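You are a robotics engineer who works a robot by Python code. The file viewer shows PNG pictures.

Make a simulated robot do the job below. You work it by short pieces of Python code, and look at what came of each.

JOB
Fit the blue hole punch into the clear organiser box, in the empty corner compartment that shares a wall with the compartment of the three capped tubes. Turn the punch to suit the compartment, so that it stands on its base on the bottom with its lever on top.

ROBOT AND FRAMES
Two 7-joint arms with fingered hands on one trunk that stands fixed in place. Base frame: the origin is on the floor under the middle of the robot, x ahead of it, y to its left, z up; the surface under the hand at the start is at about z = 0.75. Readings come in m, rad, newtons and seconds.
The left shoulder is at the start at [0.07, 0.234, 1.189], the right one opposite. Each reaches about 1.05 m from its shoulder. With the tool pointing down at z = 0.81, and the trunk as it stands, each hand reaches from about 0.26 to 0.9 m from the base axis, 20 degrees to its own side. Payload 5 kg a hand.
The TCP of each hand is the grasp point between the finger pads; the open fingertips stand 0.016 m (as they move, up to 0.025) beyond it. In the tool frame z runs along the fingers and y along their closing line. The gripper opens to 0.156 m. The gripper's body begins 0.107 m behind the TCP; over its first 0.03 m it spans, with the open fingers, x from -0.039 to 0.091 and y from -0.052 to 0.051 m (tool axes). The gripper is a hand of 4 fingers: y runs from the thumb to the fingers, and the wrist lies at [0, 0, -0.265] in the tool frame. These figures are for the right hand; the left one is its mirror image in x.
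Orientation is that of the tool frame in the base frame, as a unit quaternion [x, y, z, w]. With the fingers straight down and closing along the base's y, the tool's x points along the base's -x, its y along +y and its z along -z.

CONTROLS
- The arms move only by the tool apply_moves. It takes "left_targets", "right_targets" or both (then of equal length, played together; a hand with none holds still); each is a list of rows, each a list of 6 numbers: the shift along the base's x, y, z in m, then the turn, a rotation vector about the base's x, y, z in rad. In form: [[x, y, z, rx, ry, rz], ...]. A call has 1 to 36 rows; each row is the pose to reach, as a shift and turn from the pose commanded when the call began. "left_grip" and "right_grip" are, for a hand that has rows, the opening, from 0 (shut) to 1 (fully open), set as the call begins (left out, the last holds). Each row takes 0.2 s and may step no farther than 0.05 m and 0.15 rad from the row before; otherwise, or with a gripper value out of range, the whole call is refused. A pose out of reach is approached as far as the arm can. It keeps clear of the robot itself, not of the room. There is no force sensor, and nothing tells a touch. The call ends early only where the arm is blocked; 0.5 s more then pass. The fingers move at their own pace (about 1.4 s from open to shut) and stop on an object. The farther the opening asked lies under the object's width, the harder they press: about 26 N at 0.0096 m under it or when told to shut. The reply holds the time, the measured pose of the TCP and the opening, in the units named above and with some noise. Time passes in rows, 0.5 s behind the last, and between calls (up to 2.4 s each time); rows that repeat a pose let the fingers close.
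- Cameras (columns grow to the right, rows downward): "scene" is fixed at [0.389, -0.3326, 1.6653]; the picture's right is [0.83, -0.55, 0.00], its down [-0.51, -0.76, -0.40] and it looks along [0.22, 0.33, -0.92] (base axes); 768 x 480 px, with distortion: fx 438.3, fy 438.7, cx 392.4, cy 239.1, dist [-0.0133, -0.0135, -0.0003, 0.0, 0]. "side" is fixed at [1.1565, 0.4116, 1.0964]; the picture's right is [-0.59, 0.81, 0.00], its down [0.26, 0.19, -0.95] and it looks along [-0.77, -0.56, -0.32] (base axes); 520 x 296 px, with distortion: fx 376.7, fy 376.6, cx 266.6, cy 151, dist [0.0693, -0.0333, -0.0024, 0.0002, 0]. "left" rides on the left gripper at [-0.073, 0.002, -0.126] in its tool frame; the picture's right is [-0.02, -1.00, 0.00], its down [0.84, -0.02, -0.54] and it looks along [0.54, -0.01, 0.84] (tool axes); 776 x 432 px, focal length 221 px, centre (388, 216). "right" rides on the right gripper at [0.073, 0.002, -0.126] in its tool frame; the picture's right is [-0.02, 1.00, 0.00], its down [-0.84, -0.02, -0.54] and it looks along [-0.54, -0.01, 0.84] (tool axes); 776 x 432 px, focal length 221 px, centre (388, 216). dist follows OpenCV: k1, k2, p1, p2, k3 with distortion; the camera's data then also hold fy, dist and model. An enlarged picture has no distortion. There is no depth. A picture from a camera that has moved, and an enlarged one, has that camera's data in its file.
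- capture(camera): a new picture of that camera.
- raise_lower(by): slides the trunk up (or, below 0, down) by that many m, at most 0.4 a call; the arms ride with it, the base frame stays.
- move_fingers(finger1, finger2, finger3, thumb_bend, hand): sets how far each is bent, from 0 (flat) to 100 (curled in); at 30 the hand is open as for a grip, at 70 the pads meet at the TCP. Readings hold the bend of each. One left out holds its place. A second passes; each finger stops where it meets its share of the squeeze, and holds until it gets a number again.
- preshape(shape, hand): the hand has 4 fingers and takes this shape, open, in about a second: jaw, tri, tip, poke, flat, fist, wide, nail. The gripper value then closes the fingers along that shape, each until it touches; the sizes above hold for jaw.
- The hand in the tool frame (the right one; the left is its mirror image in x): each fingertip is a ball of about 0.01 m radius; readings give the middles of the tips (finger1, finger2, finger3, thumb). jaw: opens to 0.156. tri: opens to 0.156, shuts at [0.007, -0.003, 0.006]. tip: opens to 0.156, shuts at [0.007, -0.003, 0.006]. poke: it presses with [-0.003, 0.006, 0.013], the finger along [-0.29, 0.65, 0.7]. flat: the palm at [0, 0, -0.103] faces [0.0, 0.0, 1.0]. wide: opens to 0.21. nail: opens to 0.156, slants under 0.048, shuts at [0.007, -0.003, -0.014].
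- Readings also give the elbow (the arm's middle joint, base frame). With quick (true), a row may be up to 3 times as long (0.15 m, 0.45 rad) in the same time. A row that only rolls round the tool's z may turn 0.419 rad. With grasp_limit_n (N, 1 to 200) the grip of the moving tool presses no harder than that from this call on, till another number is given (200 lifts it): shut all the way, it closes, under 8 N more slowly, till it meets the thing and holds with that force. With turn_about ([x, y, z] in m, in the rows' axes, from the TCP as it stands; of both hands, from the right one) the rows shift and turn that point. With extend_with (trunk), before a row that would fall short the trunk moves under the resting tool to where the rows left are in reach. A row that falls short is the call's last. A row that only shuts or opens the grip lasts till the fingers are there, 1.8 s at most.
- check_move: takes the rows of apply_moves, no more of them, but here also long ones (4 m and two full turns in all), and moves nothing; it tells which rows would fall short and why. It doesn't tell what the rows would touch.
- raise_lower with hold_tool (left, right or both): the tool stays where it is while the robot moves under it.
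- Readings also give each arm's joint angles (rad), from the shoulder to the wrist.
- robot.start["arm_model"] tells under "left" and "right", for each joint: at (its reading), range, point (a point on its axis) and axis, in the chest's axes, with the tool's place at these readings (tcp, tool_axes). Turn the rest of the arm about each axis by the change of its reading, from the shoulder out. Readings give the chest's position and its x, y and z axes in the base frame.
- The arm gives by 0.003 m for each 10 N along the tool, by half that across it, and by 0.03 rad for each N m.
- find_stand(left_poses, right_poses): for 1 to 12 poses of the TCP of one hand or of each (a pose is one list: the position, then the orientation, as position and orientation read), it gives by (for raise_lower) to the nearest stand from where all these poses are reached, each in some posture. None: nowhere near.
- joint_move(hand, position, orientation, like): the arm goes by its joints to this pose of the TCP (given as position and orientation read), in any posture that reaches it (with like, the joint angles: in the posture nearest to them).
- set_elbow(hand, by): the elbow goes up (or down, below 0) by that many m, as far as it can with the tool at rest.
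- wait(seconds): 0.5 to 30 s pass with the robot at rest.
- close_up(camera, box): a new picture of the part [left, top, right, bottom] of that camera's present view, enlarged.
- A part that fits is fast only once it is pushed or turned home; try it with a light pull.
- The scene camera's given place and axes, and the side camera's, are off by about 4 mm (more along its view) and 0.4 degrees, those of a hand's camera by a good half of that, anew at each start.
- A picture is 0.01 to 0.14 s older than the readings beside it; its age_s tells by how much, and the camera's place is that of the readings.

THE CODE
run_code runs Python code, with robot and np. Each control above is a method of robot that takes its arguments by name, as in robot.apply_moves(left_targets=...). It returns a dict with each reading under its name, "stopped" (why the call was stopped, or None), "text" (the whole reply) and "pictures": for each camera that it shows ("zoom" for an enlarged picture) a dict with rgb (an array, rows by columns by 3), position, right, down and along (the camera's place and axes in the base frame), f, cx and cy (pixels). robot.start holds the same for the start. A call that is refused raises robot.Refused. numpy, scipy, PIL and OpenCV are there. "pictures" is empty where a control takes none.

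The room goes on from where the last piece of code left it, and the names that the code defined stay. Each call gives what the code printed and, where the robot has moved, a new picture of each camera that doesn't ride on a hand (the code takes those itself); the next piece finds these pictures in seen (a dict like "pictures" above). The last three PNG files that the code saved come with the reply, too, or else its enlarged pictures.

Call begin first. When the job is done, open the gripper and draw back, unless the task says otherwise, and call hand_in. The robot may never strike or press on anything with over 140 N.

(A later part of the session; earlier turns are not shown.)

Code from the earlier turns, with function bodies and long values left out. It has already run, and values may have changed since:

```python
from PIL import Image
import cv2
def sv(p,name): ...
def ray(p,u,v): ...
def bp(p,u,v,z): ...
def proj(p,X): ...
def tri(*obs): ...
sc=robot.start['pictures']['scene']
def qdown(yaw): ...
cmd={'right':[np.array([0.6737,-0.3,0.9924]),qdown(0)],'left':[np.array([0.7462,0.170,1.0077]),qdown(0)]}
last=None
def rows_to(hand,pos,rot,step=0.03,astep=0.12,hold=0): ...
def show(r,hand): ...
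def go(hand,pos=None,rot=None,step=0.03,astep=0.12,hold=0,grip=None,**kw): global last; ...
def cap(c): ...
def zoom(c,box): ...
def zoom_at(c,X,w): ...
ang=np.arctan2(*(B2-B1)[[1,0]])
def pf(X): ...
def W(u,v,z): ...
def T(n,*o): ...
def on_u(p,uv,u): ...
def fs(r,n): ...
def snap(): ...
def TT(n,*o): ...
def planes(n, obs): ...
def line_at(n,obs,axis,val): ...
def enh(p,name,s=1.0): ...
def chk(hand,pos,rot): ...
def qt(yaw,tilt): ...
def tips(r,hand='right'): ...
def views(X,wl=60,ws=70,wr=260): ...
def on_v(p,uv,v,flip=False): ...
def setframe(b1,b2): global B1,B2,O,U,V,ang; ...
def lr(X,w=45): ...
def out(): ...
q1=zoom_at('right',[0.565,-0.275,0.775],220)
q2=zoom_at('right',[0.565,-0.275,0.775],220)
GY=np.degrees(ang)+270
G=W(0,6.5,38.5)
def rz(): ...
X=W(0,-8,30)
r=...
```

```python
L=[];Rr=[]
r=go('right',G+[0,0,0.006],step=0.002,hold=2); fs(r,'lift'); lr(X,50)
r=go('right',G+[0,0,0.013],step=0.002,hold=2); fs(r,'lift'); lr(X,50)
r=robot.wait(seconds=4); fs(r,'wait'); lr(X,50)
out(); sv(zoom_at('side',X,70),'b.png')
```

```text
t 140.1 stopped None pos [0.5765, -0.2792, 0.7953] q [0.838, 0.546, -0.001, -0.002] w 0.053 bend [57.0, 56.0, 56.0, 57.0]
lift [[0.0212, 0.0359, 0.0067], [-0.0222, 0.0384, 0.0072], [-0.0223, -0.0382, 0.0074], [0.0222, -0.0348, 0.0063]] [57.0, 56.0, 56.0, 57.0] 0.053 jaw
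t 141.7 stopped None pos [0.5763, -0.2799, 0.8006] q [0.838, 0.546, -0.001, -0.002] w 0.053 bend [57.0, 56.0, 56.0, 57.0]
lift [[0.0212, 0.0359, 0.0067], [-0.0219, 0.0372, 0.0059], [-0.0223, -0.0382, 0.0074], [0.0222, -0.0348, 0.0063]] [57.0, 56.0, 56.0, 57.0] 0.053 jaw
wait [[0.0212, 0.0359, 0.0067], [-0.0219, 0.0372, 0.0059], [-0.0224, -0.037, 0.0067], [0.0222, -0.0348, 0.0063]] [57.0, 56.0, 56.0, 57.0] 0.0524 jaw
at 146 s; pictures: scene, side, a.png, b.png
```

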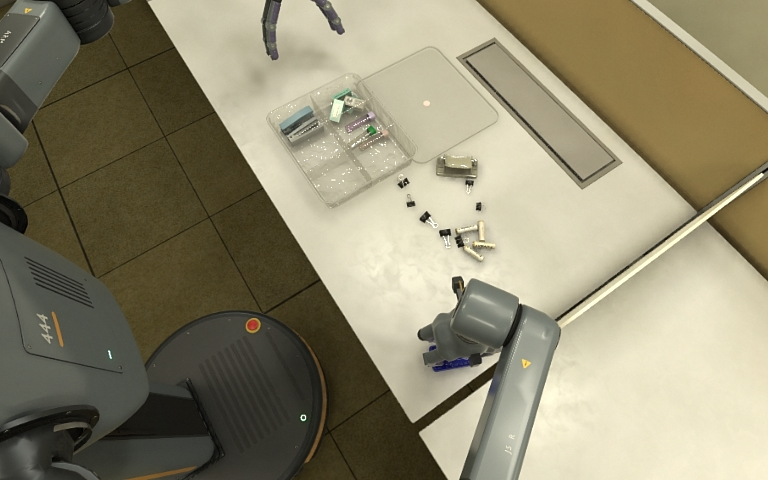

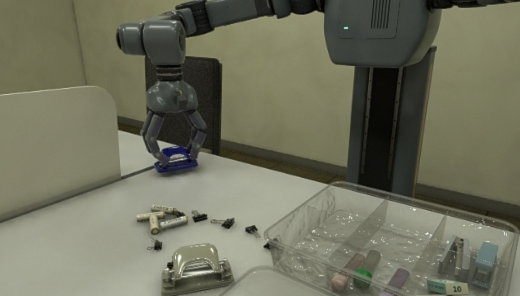

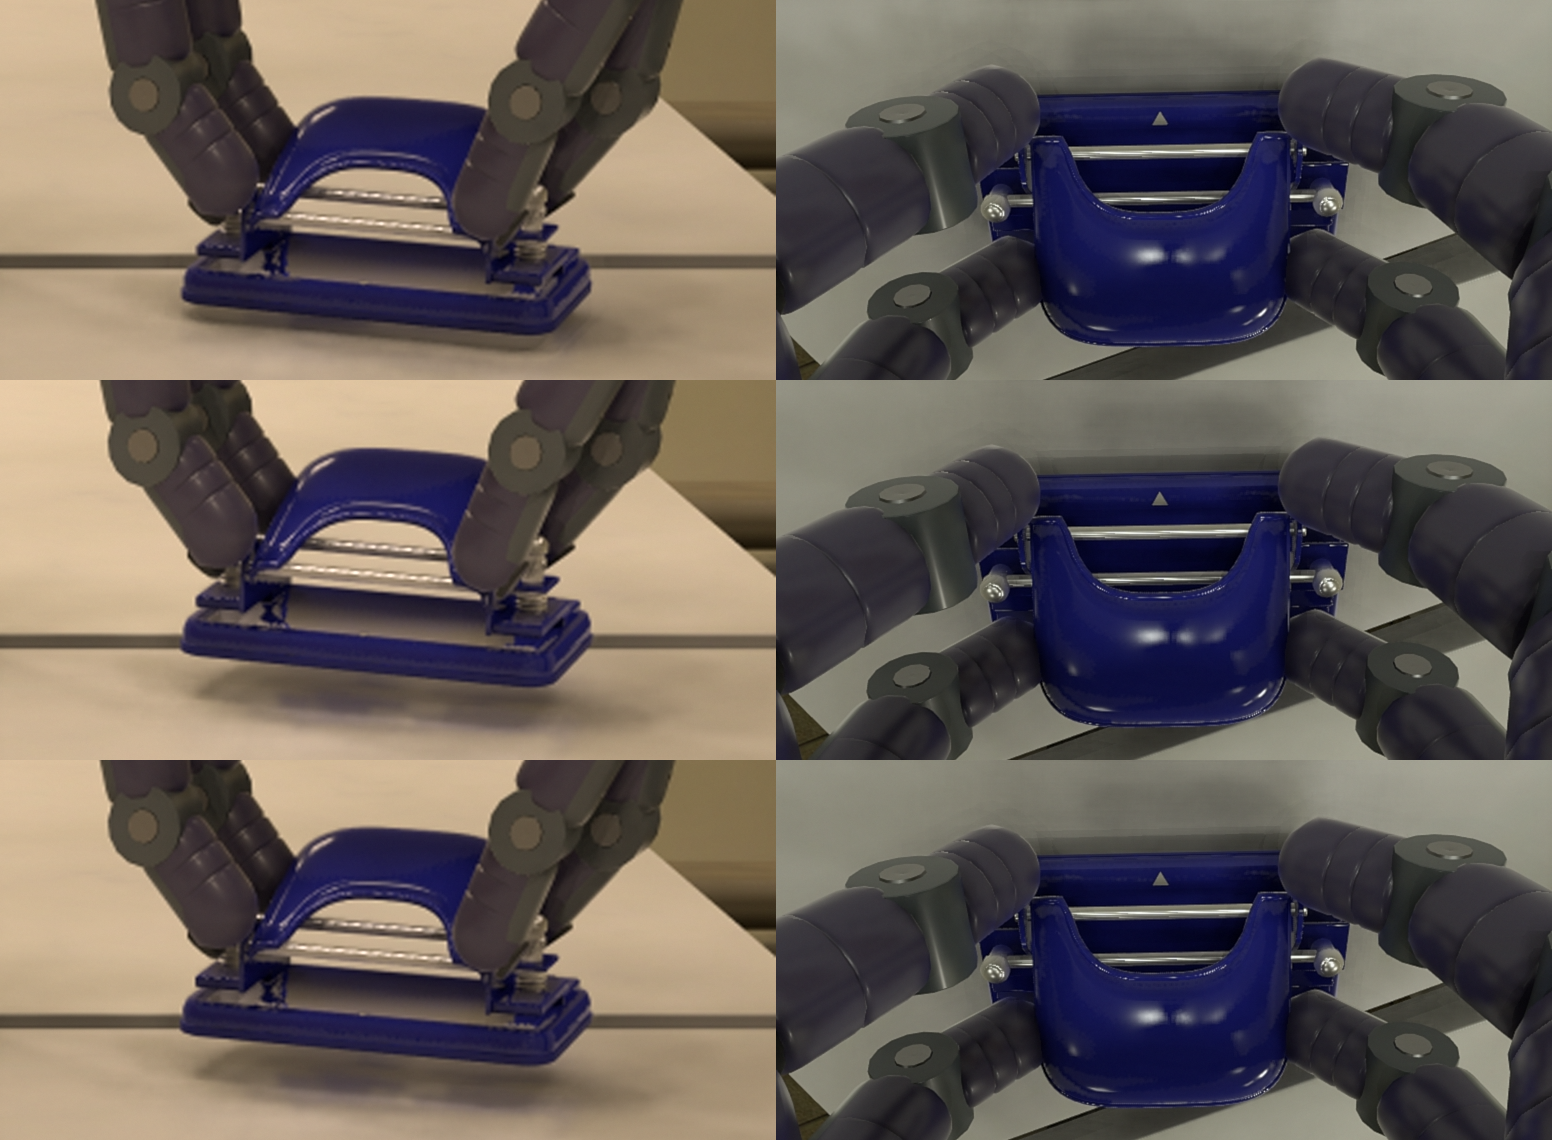

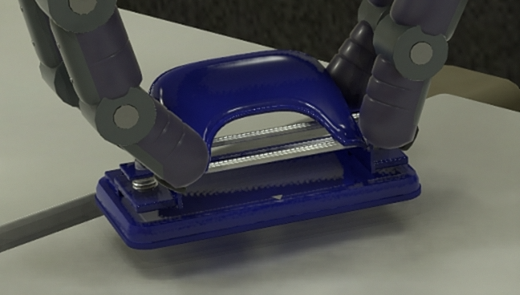

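```python
for uv in [(464,247),(446,238),(428,218),(410,200),(403,182)]: print(bp(sc,*uv,0.755))
L=[];Rr=[]
r=go('right',[0.565,-0.22,0.8005],step=0.008,hold=1); fs(r,'carry')
if abs(r['right_fingertips'][1][1])>0.0362:
    r=go('right',[0.565,0.0,0.8005],qt(270,0),step=0.01,astep=0.03,hold=2); fs(r,'carry')
X=cmd['right'][0]+[0,-0.014,-0.01]
lr(X,75); out(); sv(zoom_at('side',X,90),'b.png')
print(last['right_joint angles'])
```

```text
[ 0.7291 -0.1118  0.755 ]
[ 0.7085 -0.0717  0.755 ]
[ 0.7038 -0.0081  0.755 ]
[0.6959 0.0536 0.755 ]
[0.7096 0.1031 0.755 ]
t 147.8 stopped None pos [0.5647, -0.2206, 0.7999] q [0.838, 0.546, -0.001, -0.001] w 0.0524 bend [57.0, 56.0, 56.0, 57.0]
carry [[0.0212, 0.0359, 0.0067], [-0.0219, 0.0372, 0.0059], [-0.0224, -0.037, 0.0067], [0.0222, -0.0348, 0.0063]] [57.0, 56.0, 56.0, 57.0] 0.0524 jaw
t 152.7 stopped None pos [0.5636, -0.001, 0.8004] q [0.709, 0.705, -0.001, 0.001] w 0.0524 bend [57.0, 56.0, 56.0, 57.0]
carry [[0.0212, 0.0359, 0.0067], [-0.0219, 0.0372, 0.0059], [-0.0224, -0.037, 0.0067], [0.0222, -0.0348, 0.0063]] [57.0, 56.0, 56.0, 57.0] 0.0524 jaw
[1.183, 0.51, -1.367, 1.557, -1.909, 1.578, -2.124]
at 153 s; pictures: scene, side, a.png, b.png
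```

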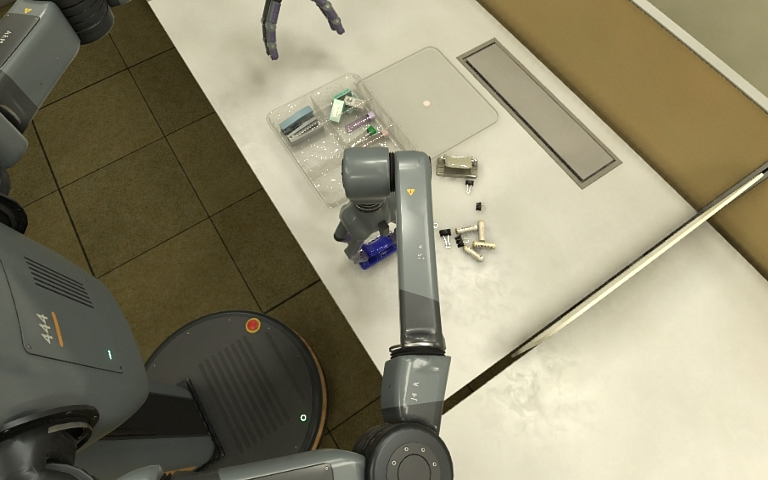

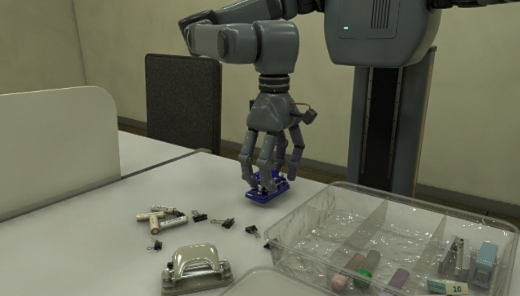

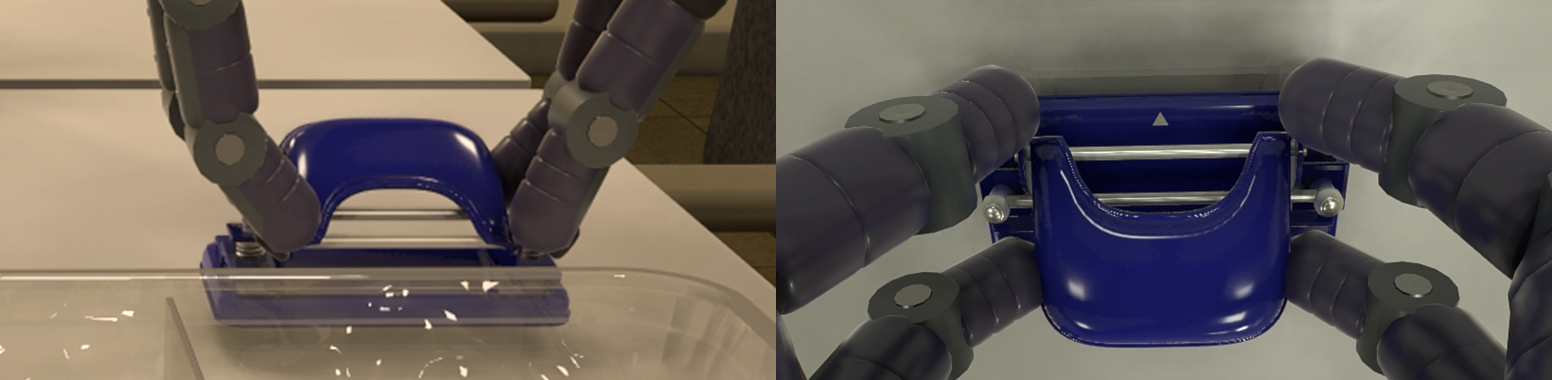

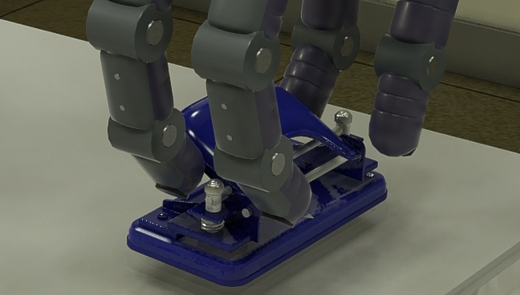

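```python
p0=cmd['right'][0]
print(robot.check_move(right_targets=[[0,0,0.07,0,0,0],[*(np.array([0.709,0.185,0.87])-p0),0,0,0],[*(np.array([0.709,0.185,0.80])-p0),0,0,0]])['text'])
r=go('right',[0.575,0.01,0.868],step=0.008,hold=1); fs(r,'up')
if abs(r['right_fingertips'][1][1])>0.0362:
    r=go('right',[0.709,0.185,0.868],step=0.01,hold=3); fs(r,'over')
print(r['right_joint angles'],r['chest position'])
h1=zoom('right',[218,60,558,250]); sv(h1,'a.png')
h2=zoom_at('left',[0.711,0.185,0.81],130); Image.fromarray(h2['rgb'][::-1,::-1]).save('b.png')
h3=zoom_at('side',[0.711,0.185,0.81],200); sv(h3,'c.png')
```

```text
every row is in reach
right fingertips at the last pose, as now bent (base frame): [[0.744, 0.207, 0.794], [0.746, 0.163, 0.794], [0.672, 0.163, 0.794], [0.674, 0.207, 0.794]]
t 154.9 stopped None pos [0.5742, 0.0095, 0.868] q [0.706, 0.708, 0.0, 0.001] w 0.0524 bend [57.0, 56.0, 56.0, 57.0]
up [[0.0212, 0.0359, 0.0067], [-0.0219, 0.0372, 0.0059], [-0.0224, -0.037, 0.0067], [0.0222, -0.0348, 0.0063]] [57.0, 56.0, 56.0, 57.0] 0.0524 jaw
t 161.0 stopped None pos [0.7085, 0.1838, 0.8683] q [0.707, 0.708, 0.0, 0.002] w 0.0524 bend [57.0, 56.0, 56.0, 57.0]
over [[0.0212, 0.0359, 0.0067], [-0.0219, 0.0372, 0.0059], [-0.0224, -0.037, 0.0067], [0.0222, -0.0348, 0.0063]] [57.0, 56.0, 56.0, 57.0] 0.0524 jaw
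[1.429, -0.291, -1.325, 0.375, -1.89, 1.548, -2.489] [-0.0002, 0.0004, 1.1906]
at 161 s; pictures: scene, side, a.png, b.png, c.png
```

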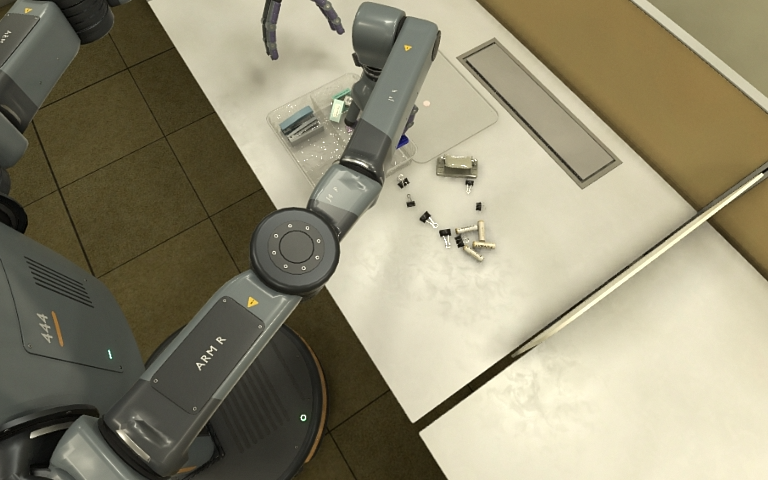

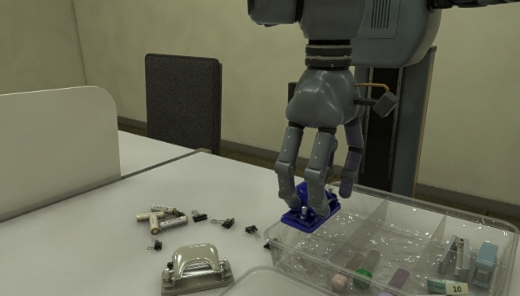

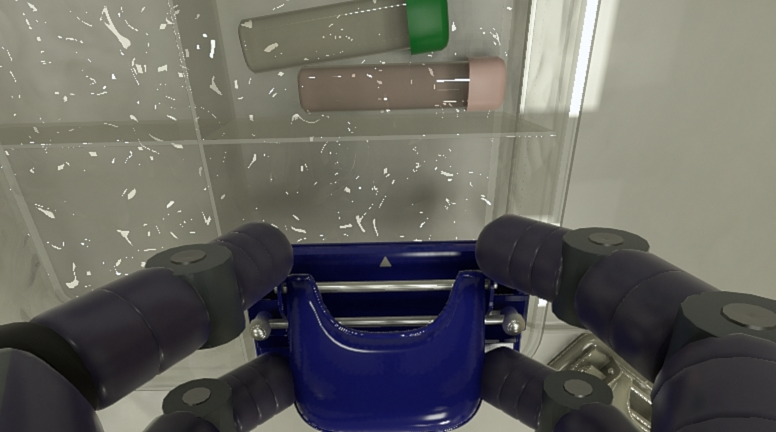

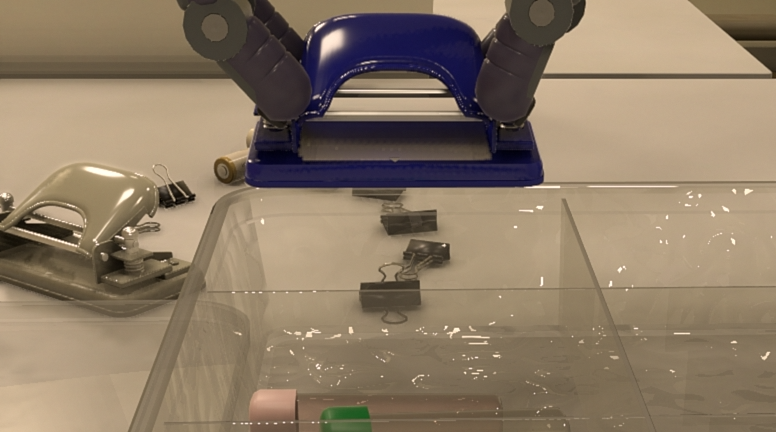

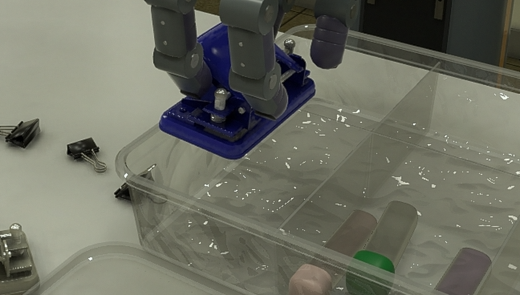

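```python
def fl(p,u,v): return (p['rgb'].shape[1]-1-u,p['rgb'].shape[0]-1-v)
def on_y(p,uv,y):
    o,d=ray(p,*uv); return o+d*(y-o[1])/d[1]
print('R cross',bp(h1,203,142,0.8035),'far end',bp(h1,555,134,0.8035))
print('R pins',bp(h1,259,328,0.8595),bp(h1,513,323,0.8595))
print('R floor',bp(h1,236,122,0.754),bp(h1,497,114,0.754),bp(h1,512,114,0.754))
print('L cross',on_y(h2,fl(h2,598,288),0.2255),'far end',on_y(h2,fl(h2,208,291),0.2255),'long end',on_y(h2,fl(h2,564,199),0.125))
print('L rim',on_y(h2,fl(h2,180,300),0.2255),on_y(h2,fl(h2,200,270),0.2255))
print('L punch',on_y(h2,fl(h2,246,184),0.197),on_y(h2,fl(h2,543,183),0.197))
print('L idle joints',on_y(h2,fl(h2,213,28),0.218),on_y(h2,fl(h2,541,12),0.218))
print('L idle tips',on_y(h2,fl(h2,281,93),0.207),on_y(h2,fl(h2,507,93),0.207))
print(tips(r))
r=go('right',[0.709,0.185,0.825],step=0.006,hold=3); fs(r,'down')
def pics():
    h1=zoom('right',[188,90,588,312]); sv(h1,'a.png')
    h2=zoom_at('left',[0.711,0.195,0.795],105); Image.fromarray(h2['rgb'][::-1,::-1]).save('b.png')
    h3=zoom_at('side',[0.711,0.185,0.795],150); sv(h3,'c.png')
    return h1,h2,h3
k1,k2,k3=pics()
```

```text
R cross [0.6445 0.2251 0.8035] far end [0.7682 0.2249 0.8035]
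R pins [0.6692 0.1813 0.8595] [0.7468 0.1812 0.8595]
R floor [0.6436 0.2244 0.754 ] [0.757 0.225 0.754] [0.7635 0.2249 0.754 ]
L cross [0.6425 0.2255 0.7979] far end [0.7702 0.2255 0.7979] long end [0.6421 0.125  0.7975]
L rim [0.7795 0.2255 0.7949] [0.7721 0.2255 0.805 ]
L punch [0.7583 0.197  0.8245] [0.6589 0.197  0.8245]
L idle joints [0.7621 0.218  0.8771] [0.664 0.218 0.882]
L idle tips [0.7441 0.207  0.856 ] [0.6727 0.207  0.8561]
[[0.7444 0.205  0.8616]
 [0.7457 0.1619 0.8626]
 [0.6716 0.1613 0.8616]
 [0.6737 0.2059 0.8618]]
t 163.2 stopped None pos [0.7087, 0.1849, 0.8241] q [0.706, 0.709, -0.001, 0.001] w 0.0524 bend [57.0, 56.0, 56.0, 57.0]
down [[0.0212, 0.0359, 0.0067], [-0.0219, 0.0372, 0.0059], [-0.0224, -0.037, 0.0067], [0.0222, -0.0348, 0.0063]] [57.0, 56.0, 56.0, 57.0] 0.0524 jaw
at 163 s; pictures: scene, side, a.png, b.png, c.png
```

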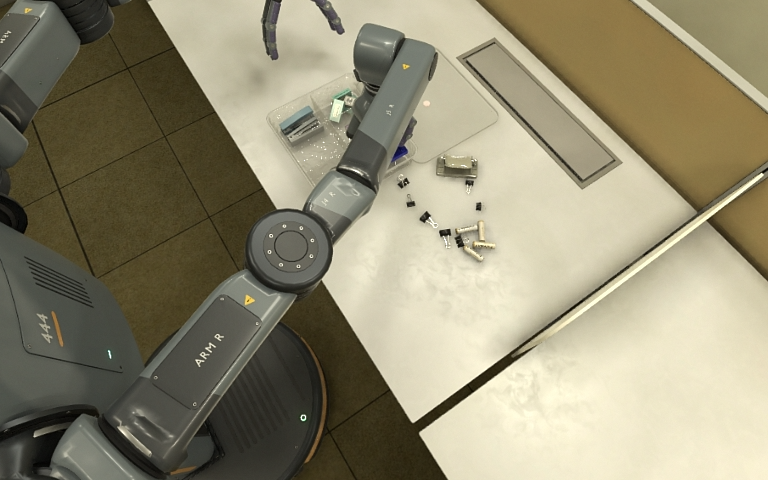

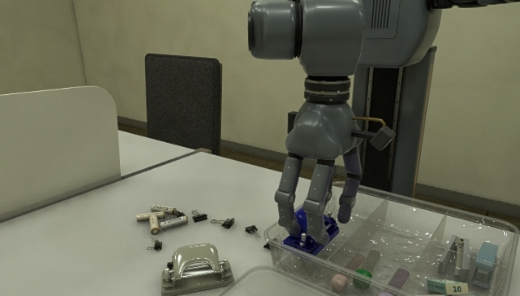

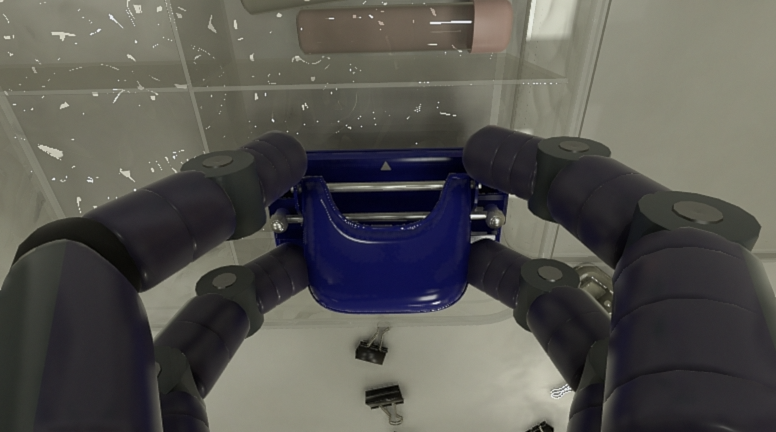

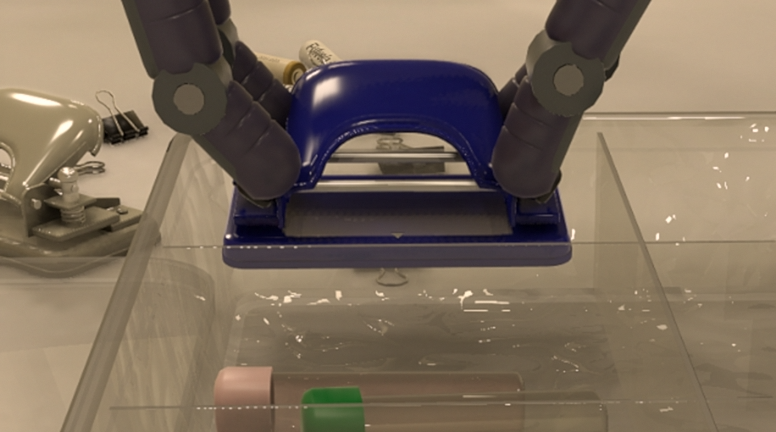

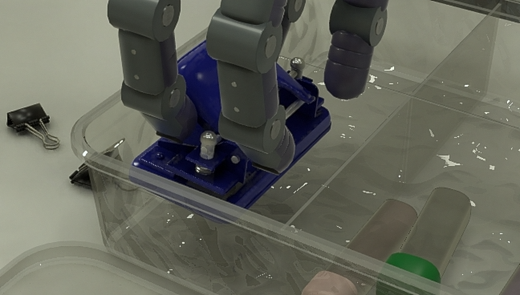

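```python
yi=0.2065
print('cross',on_y(k2,fl(k2,637,241),0.2255),'far end',on_y(k2,fl(k2,160,246),0.2255))
print('rim inner',on_y(k2,fl(k2,152,228),0.2255),'outer',on_y(k2,fl(k2,128,236),0.2255))
for n,uv in [('tipL',(265,165)),('tipR',(527,163)),('jointL',(190,98)),('jointR',(563,77)),('jointL out',(153,100)),('jointR out',(603,78)),('backL',(199,141)),('backL2',(233,181)),('backR',(583,115)),('backR2',(561,178))]:
    print(n,on_y(k2,fl(k2,*uv),yi))
print('punch',on_y(k2,fl(k2,223,264),0.197),on_y(k2,fl(k2,571,262),0.197))
print(tips(r))
print('R cross',bp(k1,190,89,0.8035),'far end',bp(k1,567,80,0.8035),'tri',tri((h1,203,142),(k1,190,89)),tri((h1,555,134),(k1,567,80)))
e=zoom_at('left',[0.765,0.207,0.81],45); f_=zoom_at('left',[0.65,0.207,0.81],45)
Image.fromarray(np.hstack([e['rgb'][::-1,::-1],f_['rgb'][::-1,::-1]])).save('a.png')
```

```text
cross [0.6439 0.2255 0.7983] far end [0.7711 0.2255 0.798 ]
rim inner [0.7727 0.2255 0.803 ] outer [0.7792 0.2255 0.8008]
tipL [0.7437 0.2065 0.8136]
tipR [0.6725 0.2065 0.8138]
jointL [0.7622 0.2065 0.8317]
jointR [0.6635 0.2065 0.8371]
jointL out [0.7719 0.2065 0.8312]
jointR out [0.6527 0.2065 0.8368]
backL [0.7608 0.2065 0.8202]
backL2 [0.7526 0.2065 0.8092]
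backR [0.6577 0.2065 0.8269]
backR2 [0.663  0.2065 0.8096]
punch [0.7581 0.197  0.7819] [0.6582 0.197  0.7816]
[[0.7445 0.2062 0.8173]
 [0.746  0.1631 0.8183]
 [0.6718 0.1623 0.8175]
 [0.6738 0.2069 0.8177]]
R cross [0.6435 0.2248 0.8035] far end [0.7686 0.2252 0.8035] tri (array([0.6476, 0.2267, 0.8125]), [0.0001, 0.0001]) (array([0.7677, 0.2255, 0.8056]), [0.0002, 0.0002])
at 163 s; pictures: a.png
```

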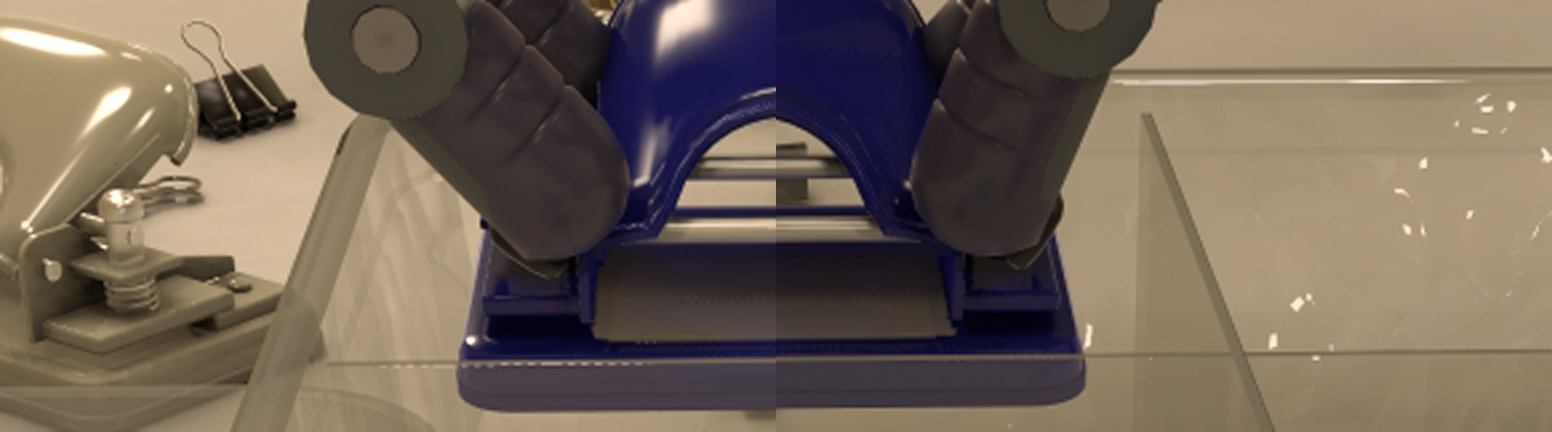

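```python
r=go('right',[0.707,0.185,0.81],step=0.004,hold=1)
r=go('right',[0.707,0.185,0.803],step=0.002,hold=3); fs(r,'down')
def pics2():
    h1=zoom('right',[188,90,588,312]); sv(h1,'a.png')
    h2=zoom_at('left',[0.709,0.195,0.795],105)
    h3=zoom_at('side',[0.711,0.185,0.795],130)
    im=Image.fromarray(h2['rgb'][::-1,::-1]).resize((1552,864),Image.BICUBIC)
    from PIL import ImageDraw
    d=ImageDraw.Draw(im)
    for y in (0.163,0.207):
        for P in ([0.6445,y,0.7983],[0.7722,y,0.803]):
            u,v=fl(h2,*proj(h2,P)); d.ellipse([2*u-3,2*v-3,2*u+3,2*v+3],fill=(255,0,0) if y<0.2 else (0,255,0))
    im.save('b.png'); sv(h3,'c.png')
    return h1,h2,h3
k1,k2,k3=pics2()
```

```text
t 164.4 stopped None pos [0.7075, 0.1857, 0.8099] q [0.706, 0.709, -0.001, 0.001] w 0.0524 bend [57.0, 56.0, 56.0, 57.0]
t 165.9 stopped None pos [0.7067, 0.1847, 0.8025] q [0.706, 0.709, 0.0, 0.001] w 0.0524 bend [57.0, 56.0, 56.0, 57.0]
down [[0.0212, 0.0359, 0.0067], [-0.0219, 0.0372, 0.0059], [-0.0224, -0.037, 0.0067], [0.0222, -0.0348, 0.0063]] [57.0, 56.0, 56.0, 57.0] 0.0524 jaw
at 166 s; pictures: scene, side, a.png, b.png, c.png
```

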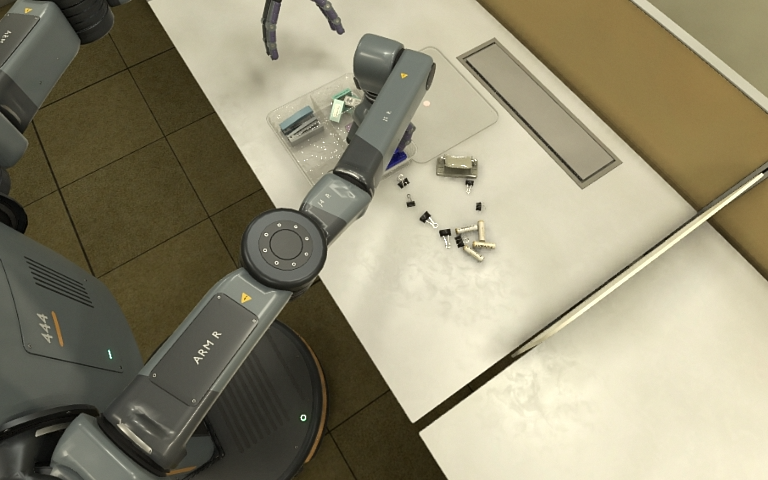

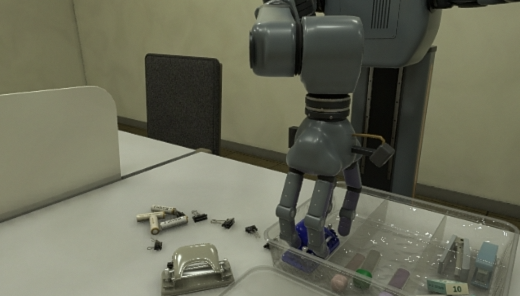

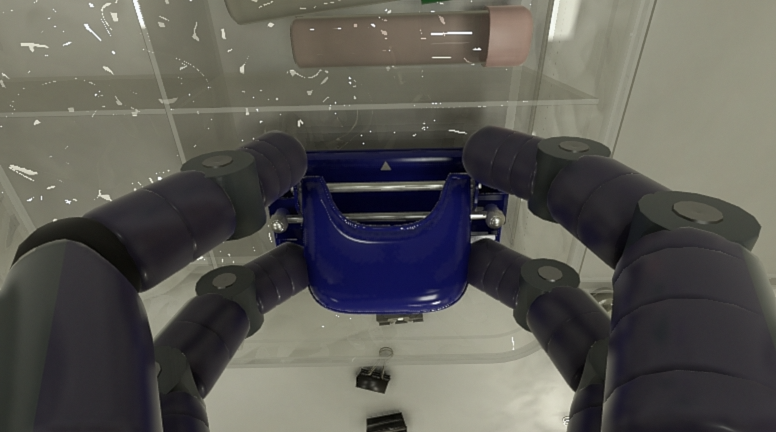

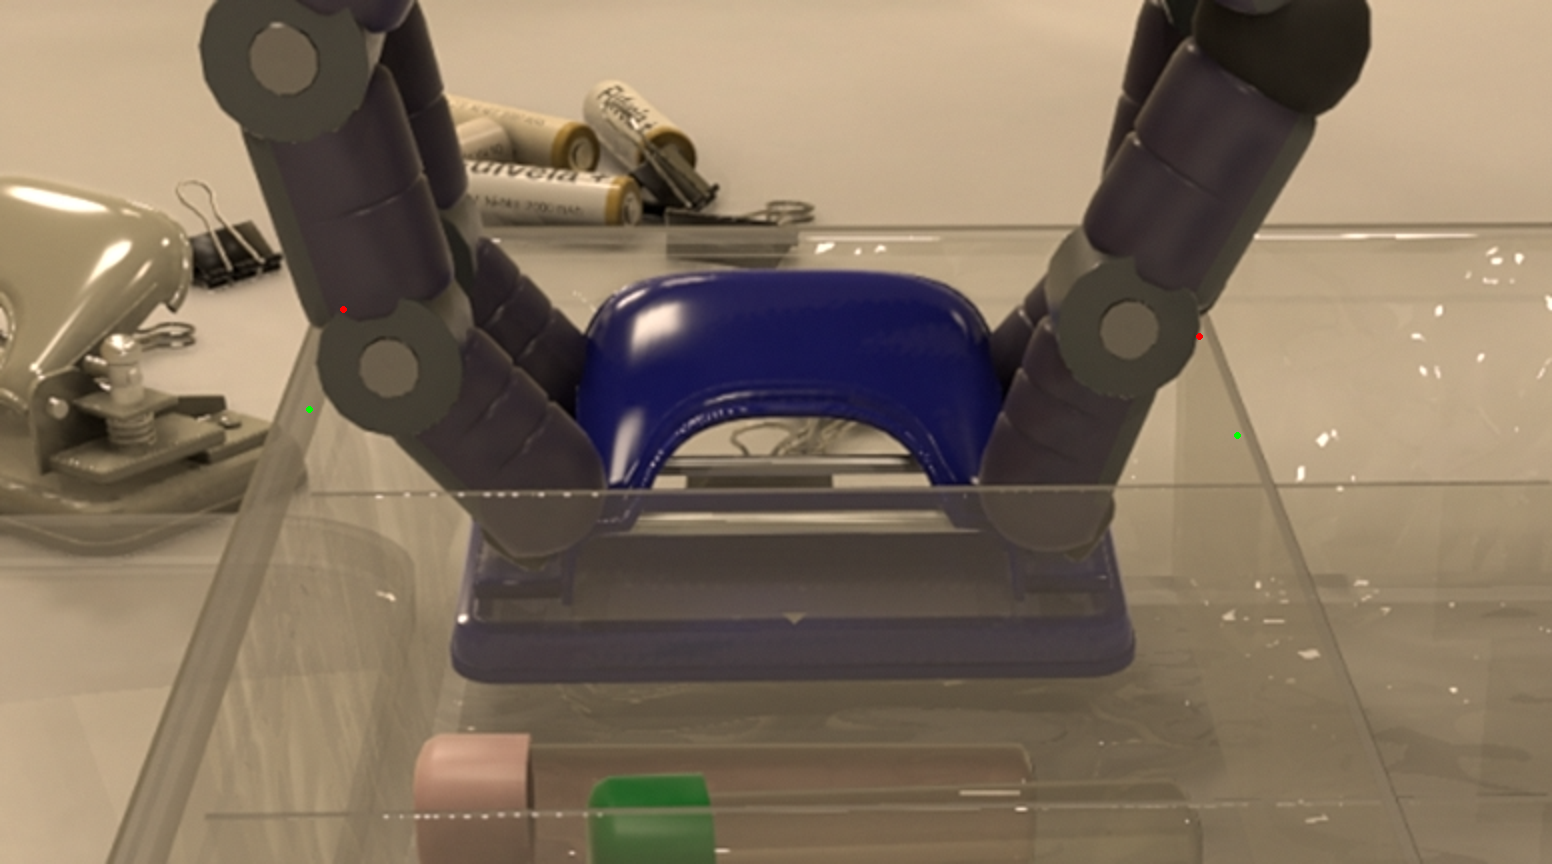

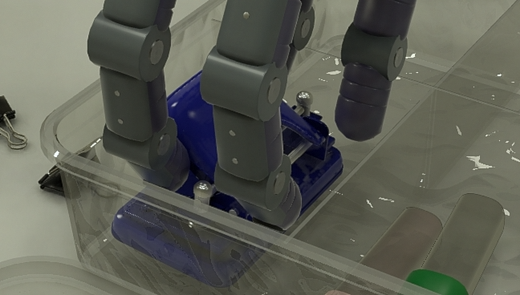

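```python
r=go('right',[0.7072,0.185,0.8008],step=0.001,hold=2)
ims=[]
def lp():
    h2=zoom_at('left',[0.709,0.195,0.795],105); ims.append(h2['rgb'][::-1,::-1]); return h2
lp()
for g in (0.352,0.374):
    r=go('right',grip=g,hold=2); fs(r,g); lp()
ims.append(zoom('right',[188,90,588,312])['rgb'])
Image.fromarray(np.vstack([np.hstack(ims[:2]),np.hstack(ims[2:4])])).save('a.png')
```

```text
t 167.0 stopped None pos [0.706, 0.1852, 0.8002] q [0.707, 0.707, 0.0, 0.001] w 0.0524 bend [57.0, 56.0, 56.0, 57.0]
t 168.0 stopped None pos [0.7061, 0.1852, 0.8002] q [0.706, 0.708, 0.0, 0.001] w 0.0546 bend [56.0, 56.0, 56.0, 56.0]
0.352 [[0.0219, 0.0372, 0.007], [-0.0219, 0.0372, 0.0059], [-0.0224, -0.037, 0.0067], [0.022, -0.0365, 0.006]] [56.0, 56.0, 56.0, 56.0] 0.0546 jaw
t 169.1 stopped None pos [0.706, 0.1852, 0.8002] q [0.706, 0.708, 0.0, 0.001] w 0.0566 bend [55.0, 56.0, 56.0, 55.0]
0.374 [[0.0224, 0.0392, 0.007], [-0.0219, 0.0372, 0.0059], [-0.0224, -0.037, 0.0067], [0.022, -0.0379, 0.0058]] [55.0, 56.0, 56.0, 55.0] 0.0566 jaw
at 169 s; pictures: scene, side, a.png
```

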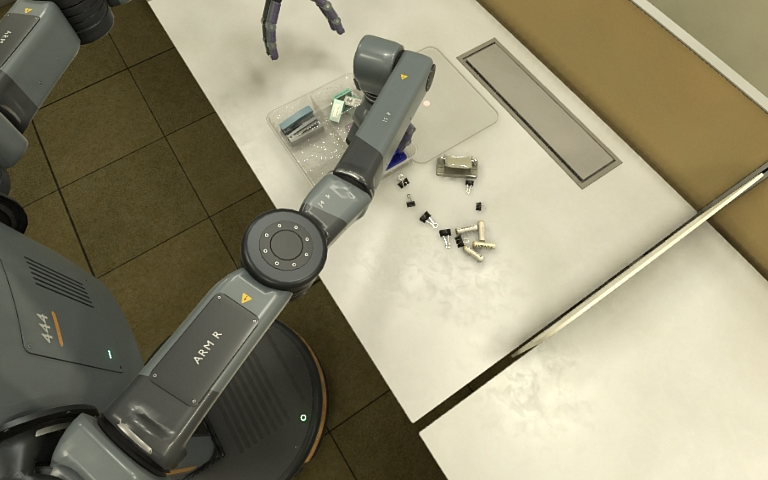

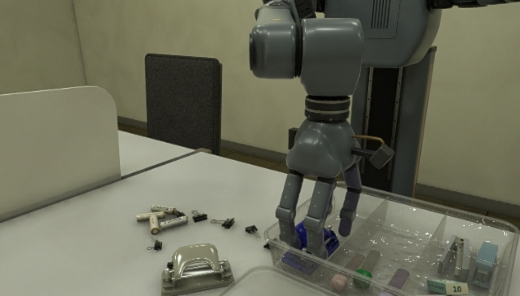

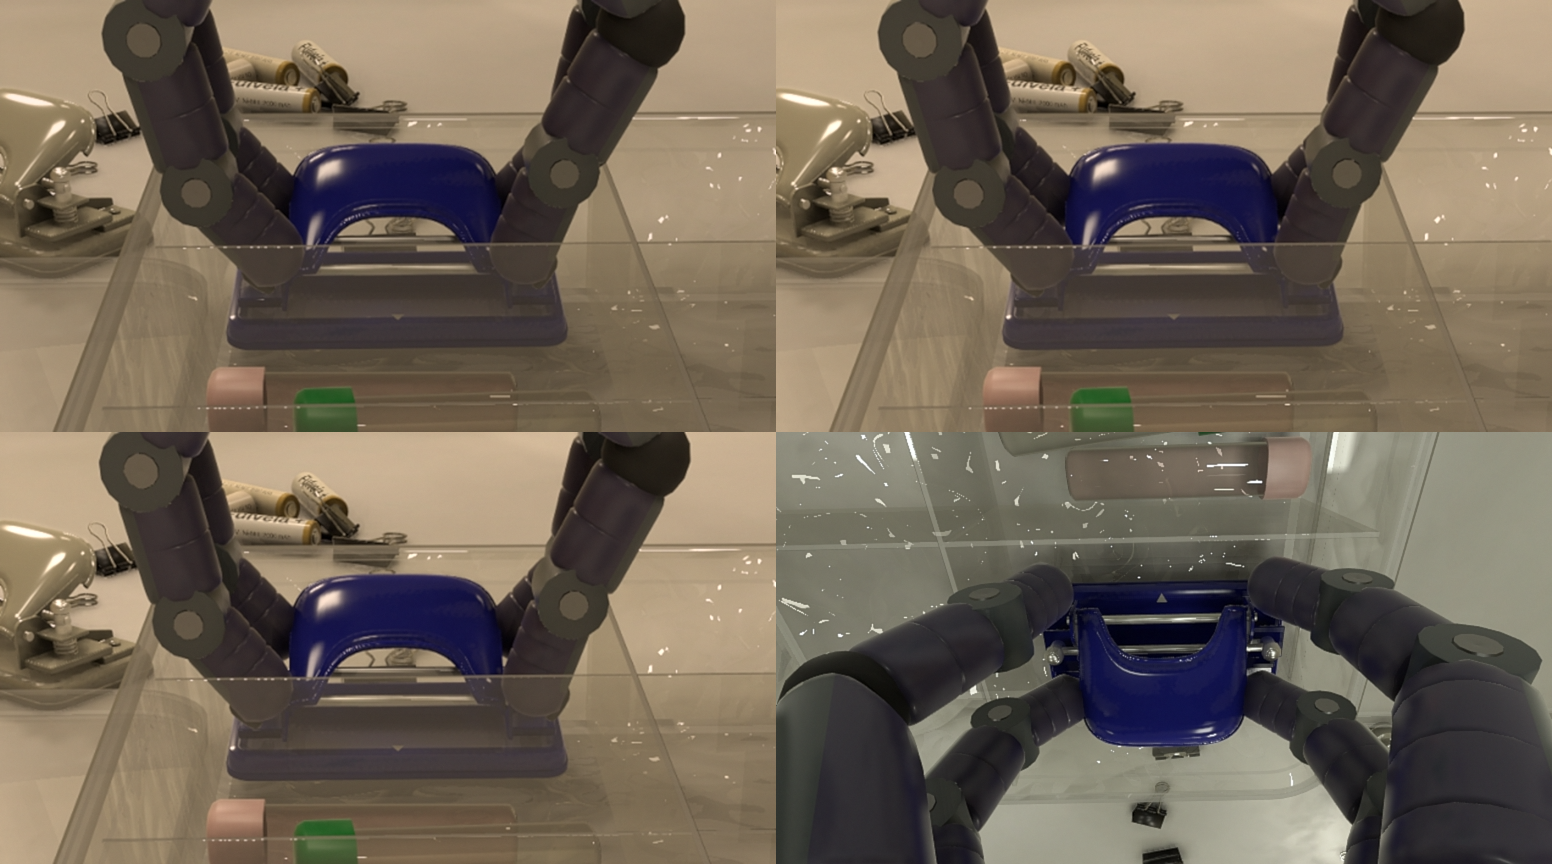

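```python
ims=[]
r=go('right',grip=0.396,hold=3); fs(r,0.396); lp()
r=robot.wait(seconds=1.0); fs(r,'w'); lp()
ims.append(zoom('right',[188,90,588,312])['rgb'])
ims.append(cv2.resize(zoom_at('side',[0.711,0.185,0.785],130)['rgb'],(776,432)))
Image.fromarray(np.vstack([np.hstack(ims[:2]),np.hstack(ims[2:4])])).save('a.png')
```

```text
t 170.6 stopped None pos [0.7059, 0.1854, 0.8005] q [0.706, 0.708, 0.001, 0.001] w 0.0602 bend [54.0, 56.0, 56.0, 54.0]
0.396 [[0.0221, 0.0402, 0.0066], [-0.0222, 0.0374, 0.0047], [-0.0218, -0.0381, 0.0054], [0.0221, -0.0397, 0.0058]] [54.0, 56.0, 56.0, 54.0] 0.0602 jaw
w [[0.0221, 0.0402, 0.0066], [-0.0224, 0.0386, 0.0058], [-0.0219, -0.0375, 0.0061], [0.0221, -0.0397, 0.0058]] [54.0, 56.0, 56.0, 54.0] 0.0602 jaw
at 172 s; pictures: scene, side, a.png
```

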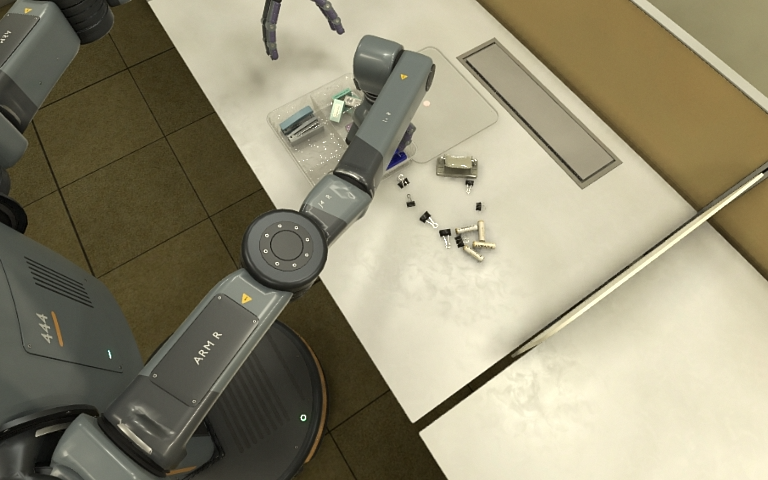

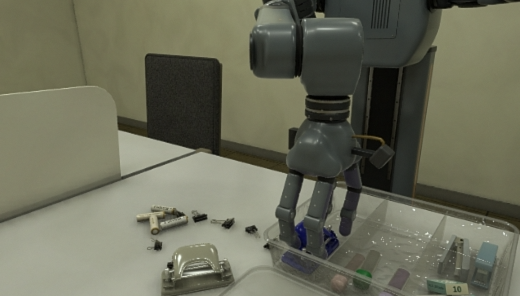

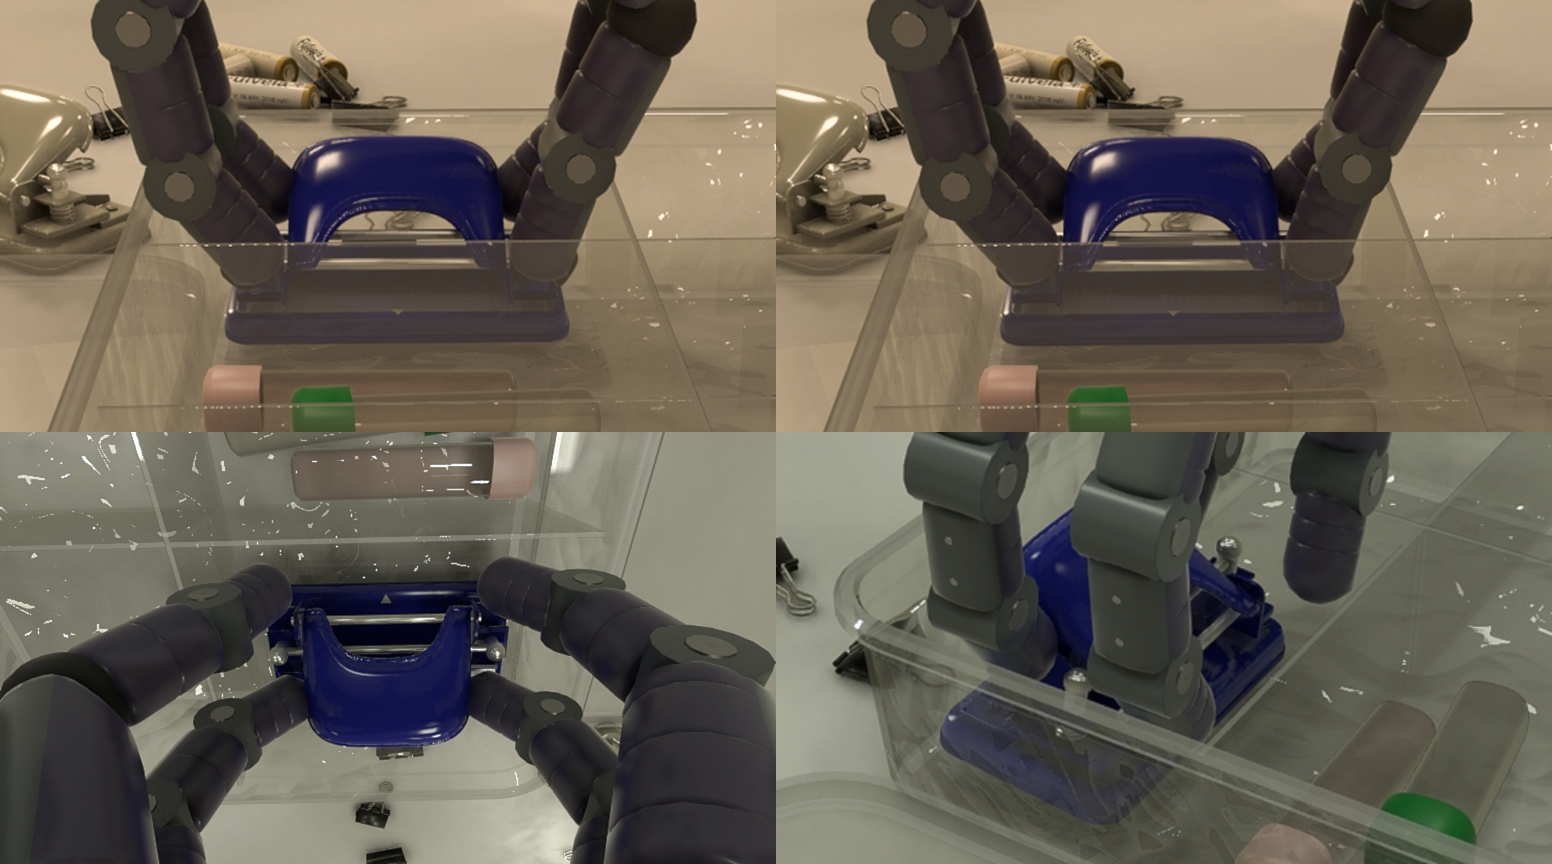

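```python
ims=[]
r=go('right',[0.7072,0.185,0.8016],hold=1)
r=go('right',grip=0.417,hold=3); fs(r,0.417); lp()
r=robot.wait(seconds=1.0); fs(r,'w'); lp()
ims.append(zoom('right',[188,90,588,312])['rgb'])
ims.append(cv2.resize(zoom_at('side',[0.711,0.185,0.785],130)['rgb'],(776,432)))
Image.fromarray(np.vstack([np.hstack(ims[:2]),np.hstack(ims[2:4])])).save('a.png')
```

```text
t 172.5 stopped None pos [0.7062, 0.1847, 0.8013] q [0.706, 0.708, 0.001, 0.001] w 0.0603 bend [54.0, 56.0, 56.0, 54.0]
t 174.0 stopped None pos [0.7061, 0.185, 0.8015] q [0.706, 0.708, 0.001, 0.001] w 0.0633 bend [53.0, 55.0, 55.0, 54.0]
0.417 [[0.0224, 0.0428, 0.0059], [-0.0221, 0.0396, 0.006], [-0.0216, -0.039, 0.0061], [0.021, -0.042, 0.0066]] [53.0, 55.0, 55.0, 54.0] 0.0633 jaw
w [[0.0224, 0.0428, 0.0059], [-0.0221, 0.0396, 0.006], [-0.022, -0.0402, 0.0057], [0.021, -0.042, 0.0066]] [53.0, 55.0, 54.0, 54.0] 0.0632 jaw
at 175 s; pictures: scene, side, a.png
```

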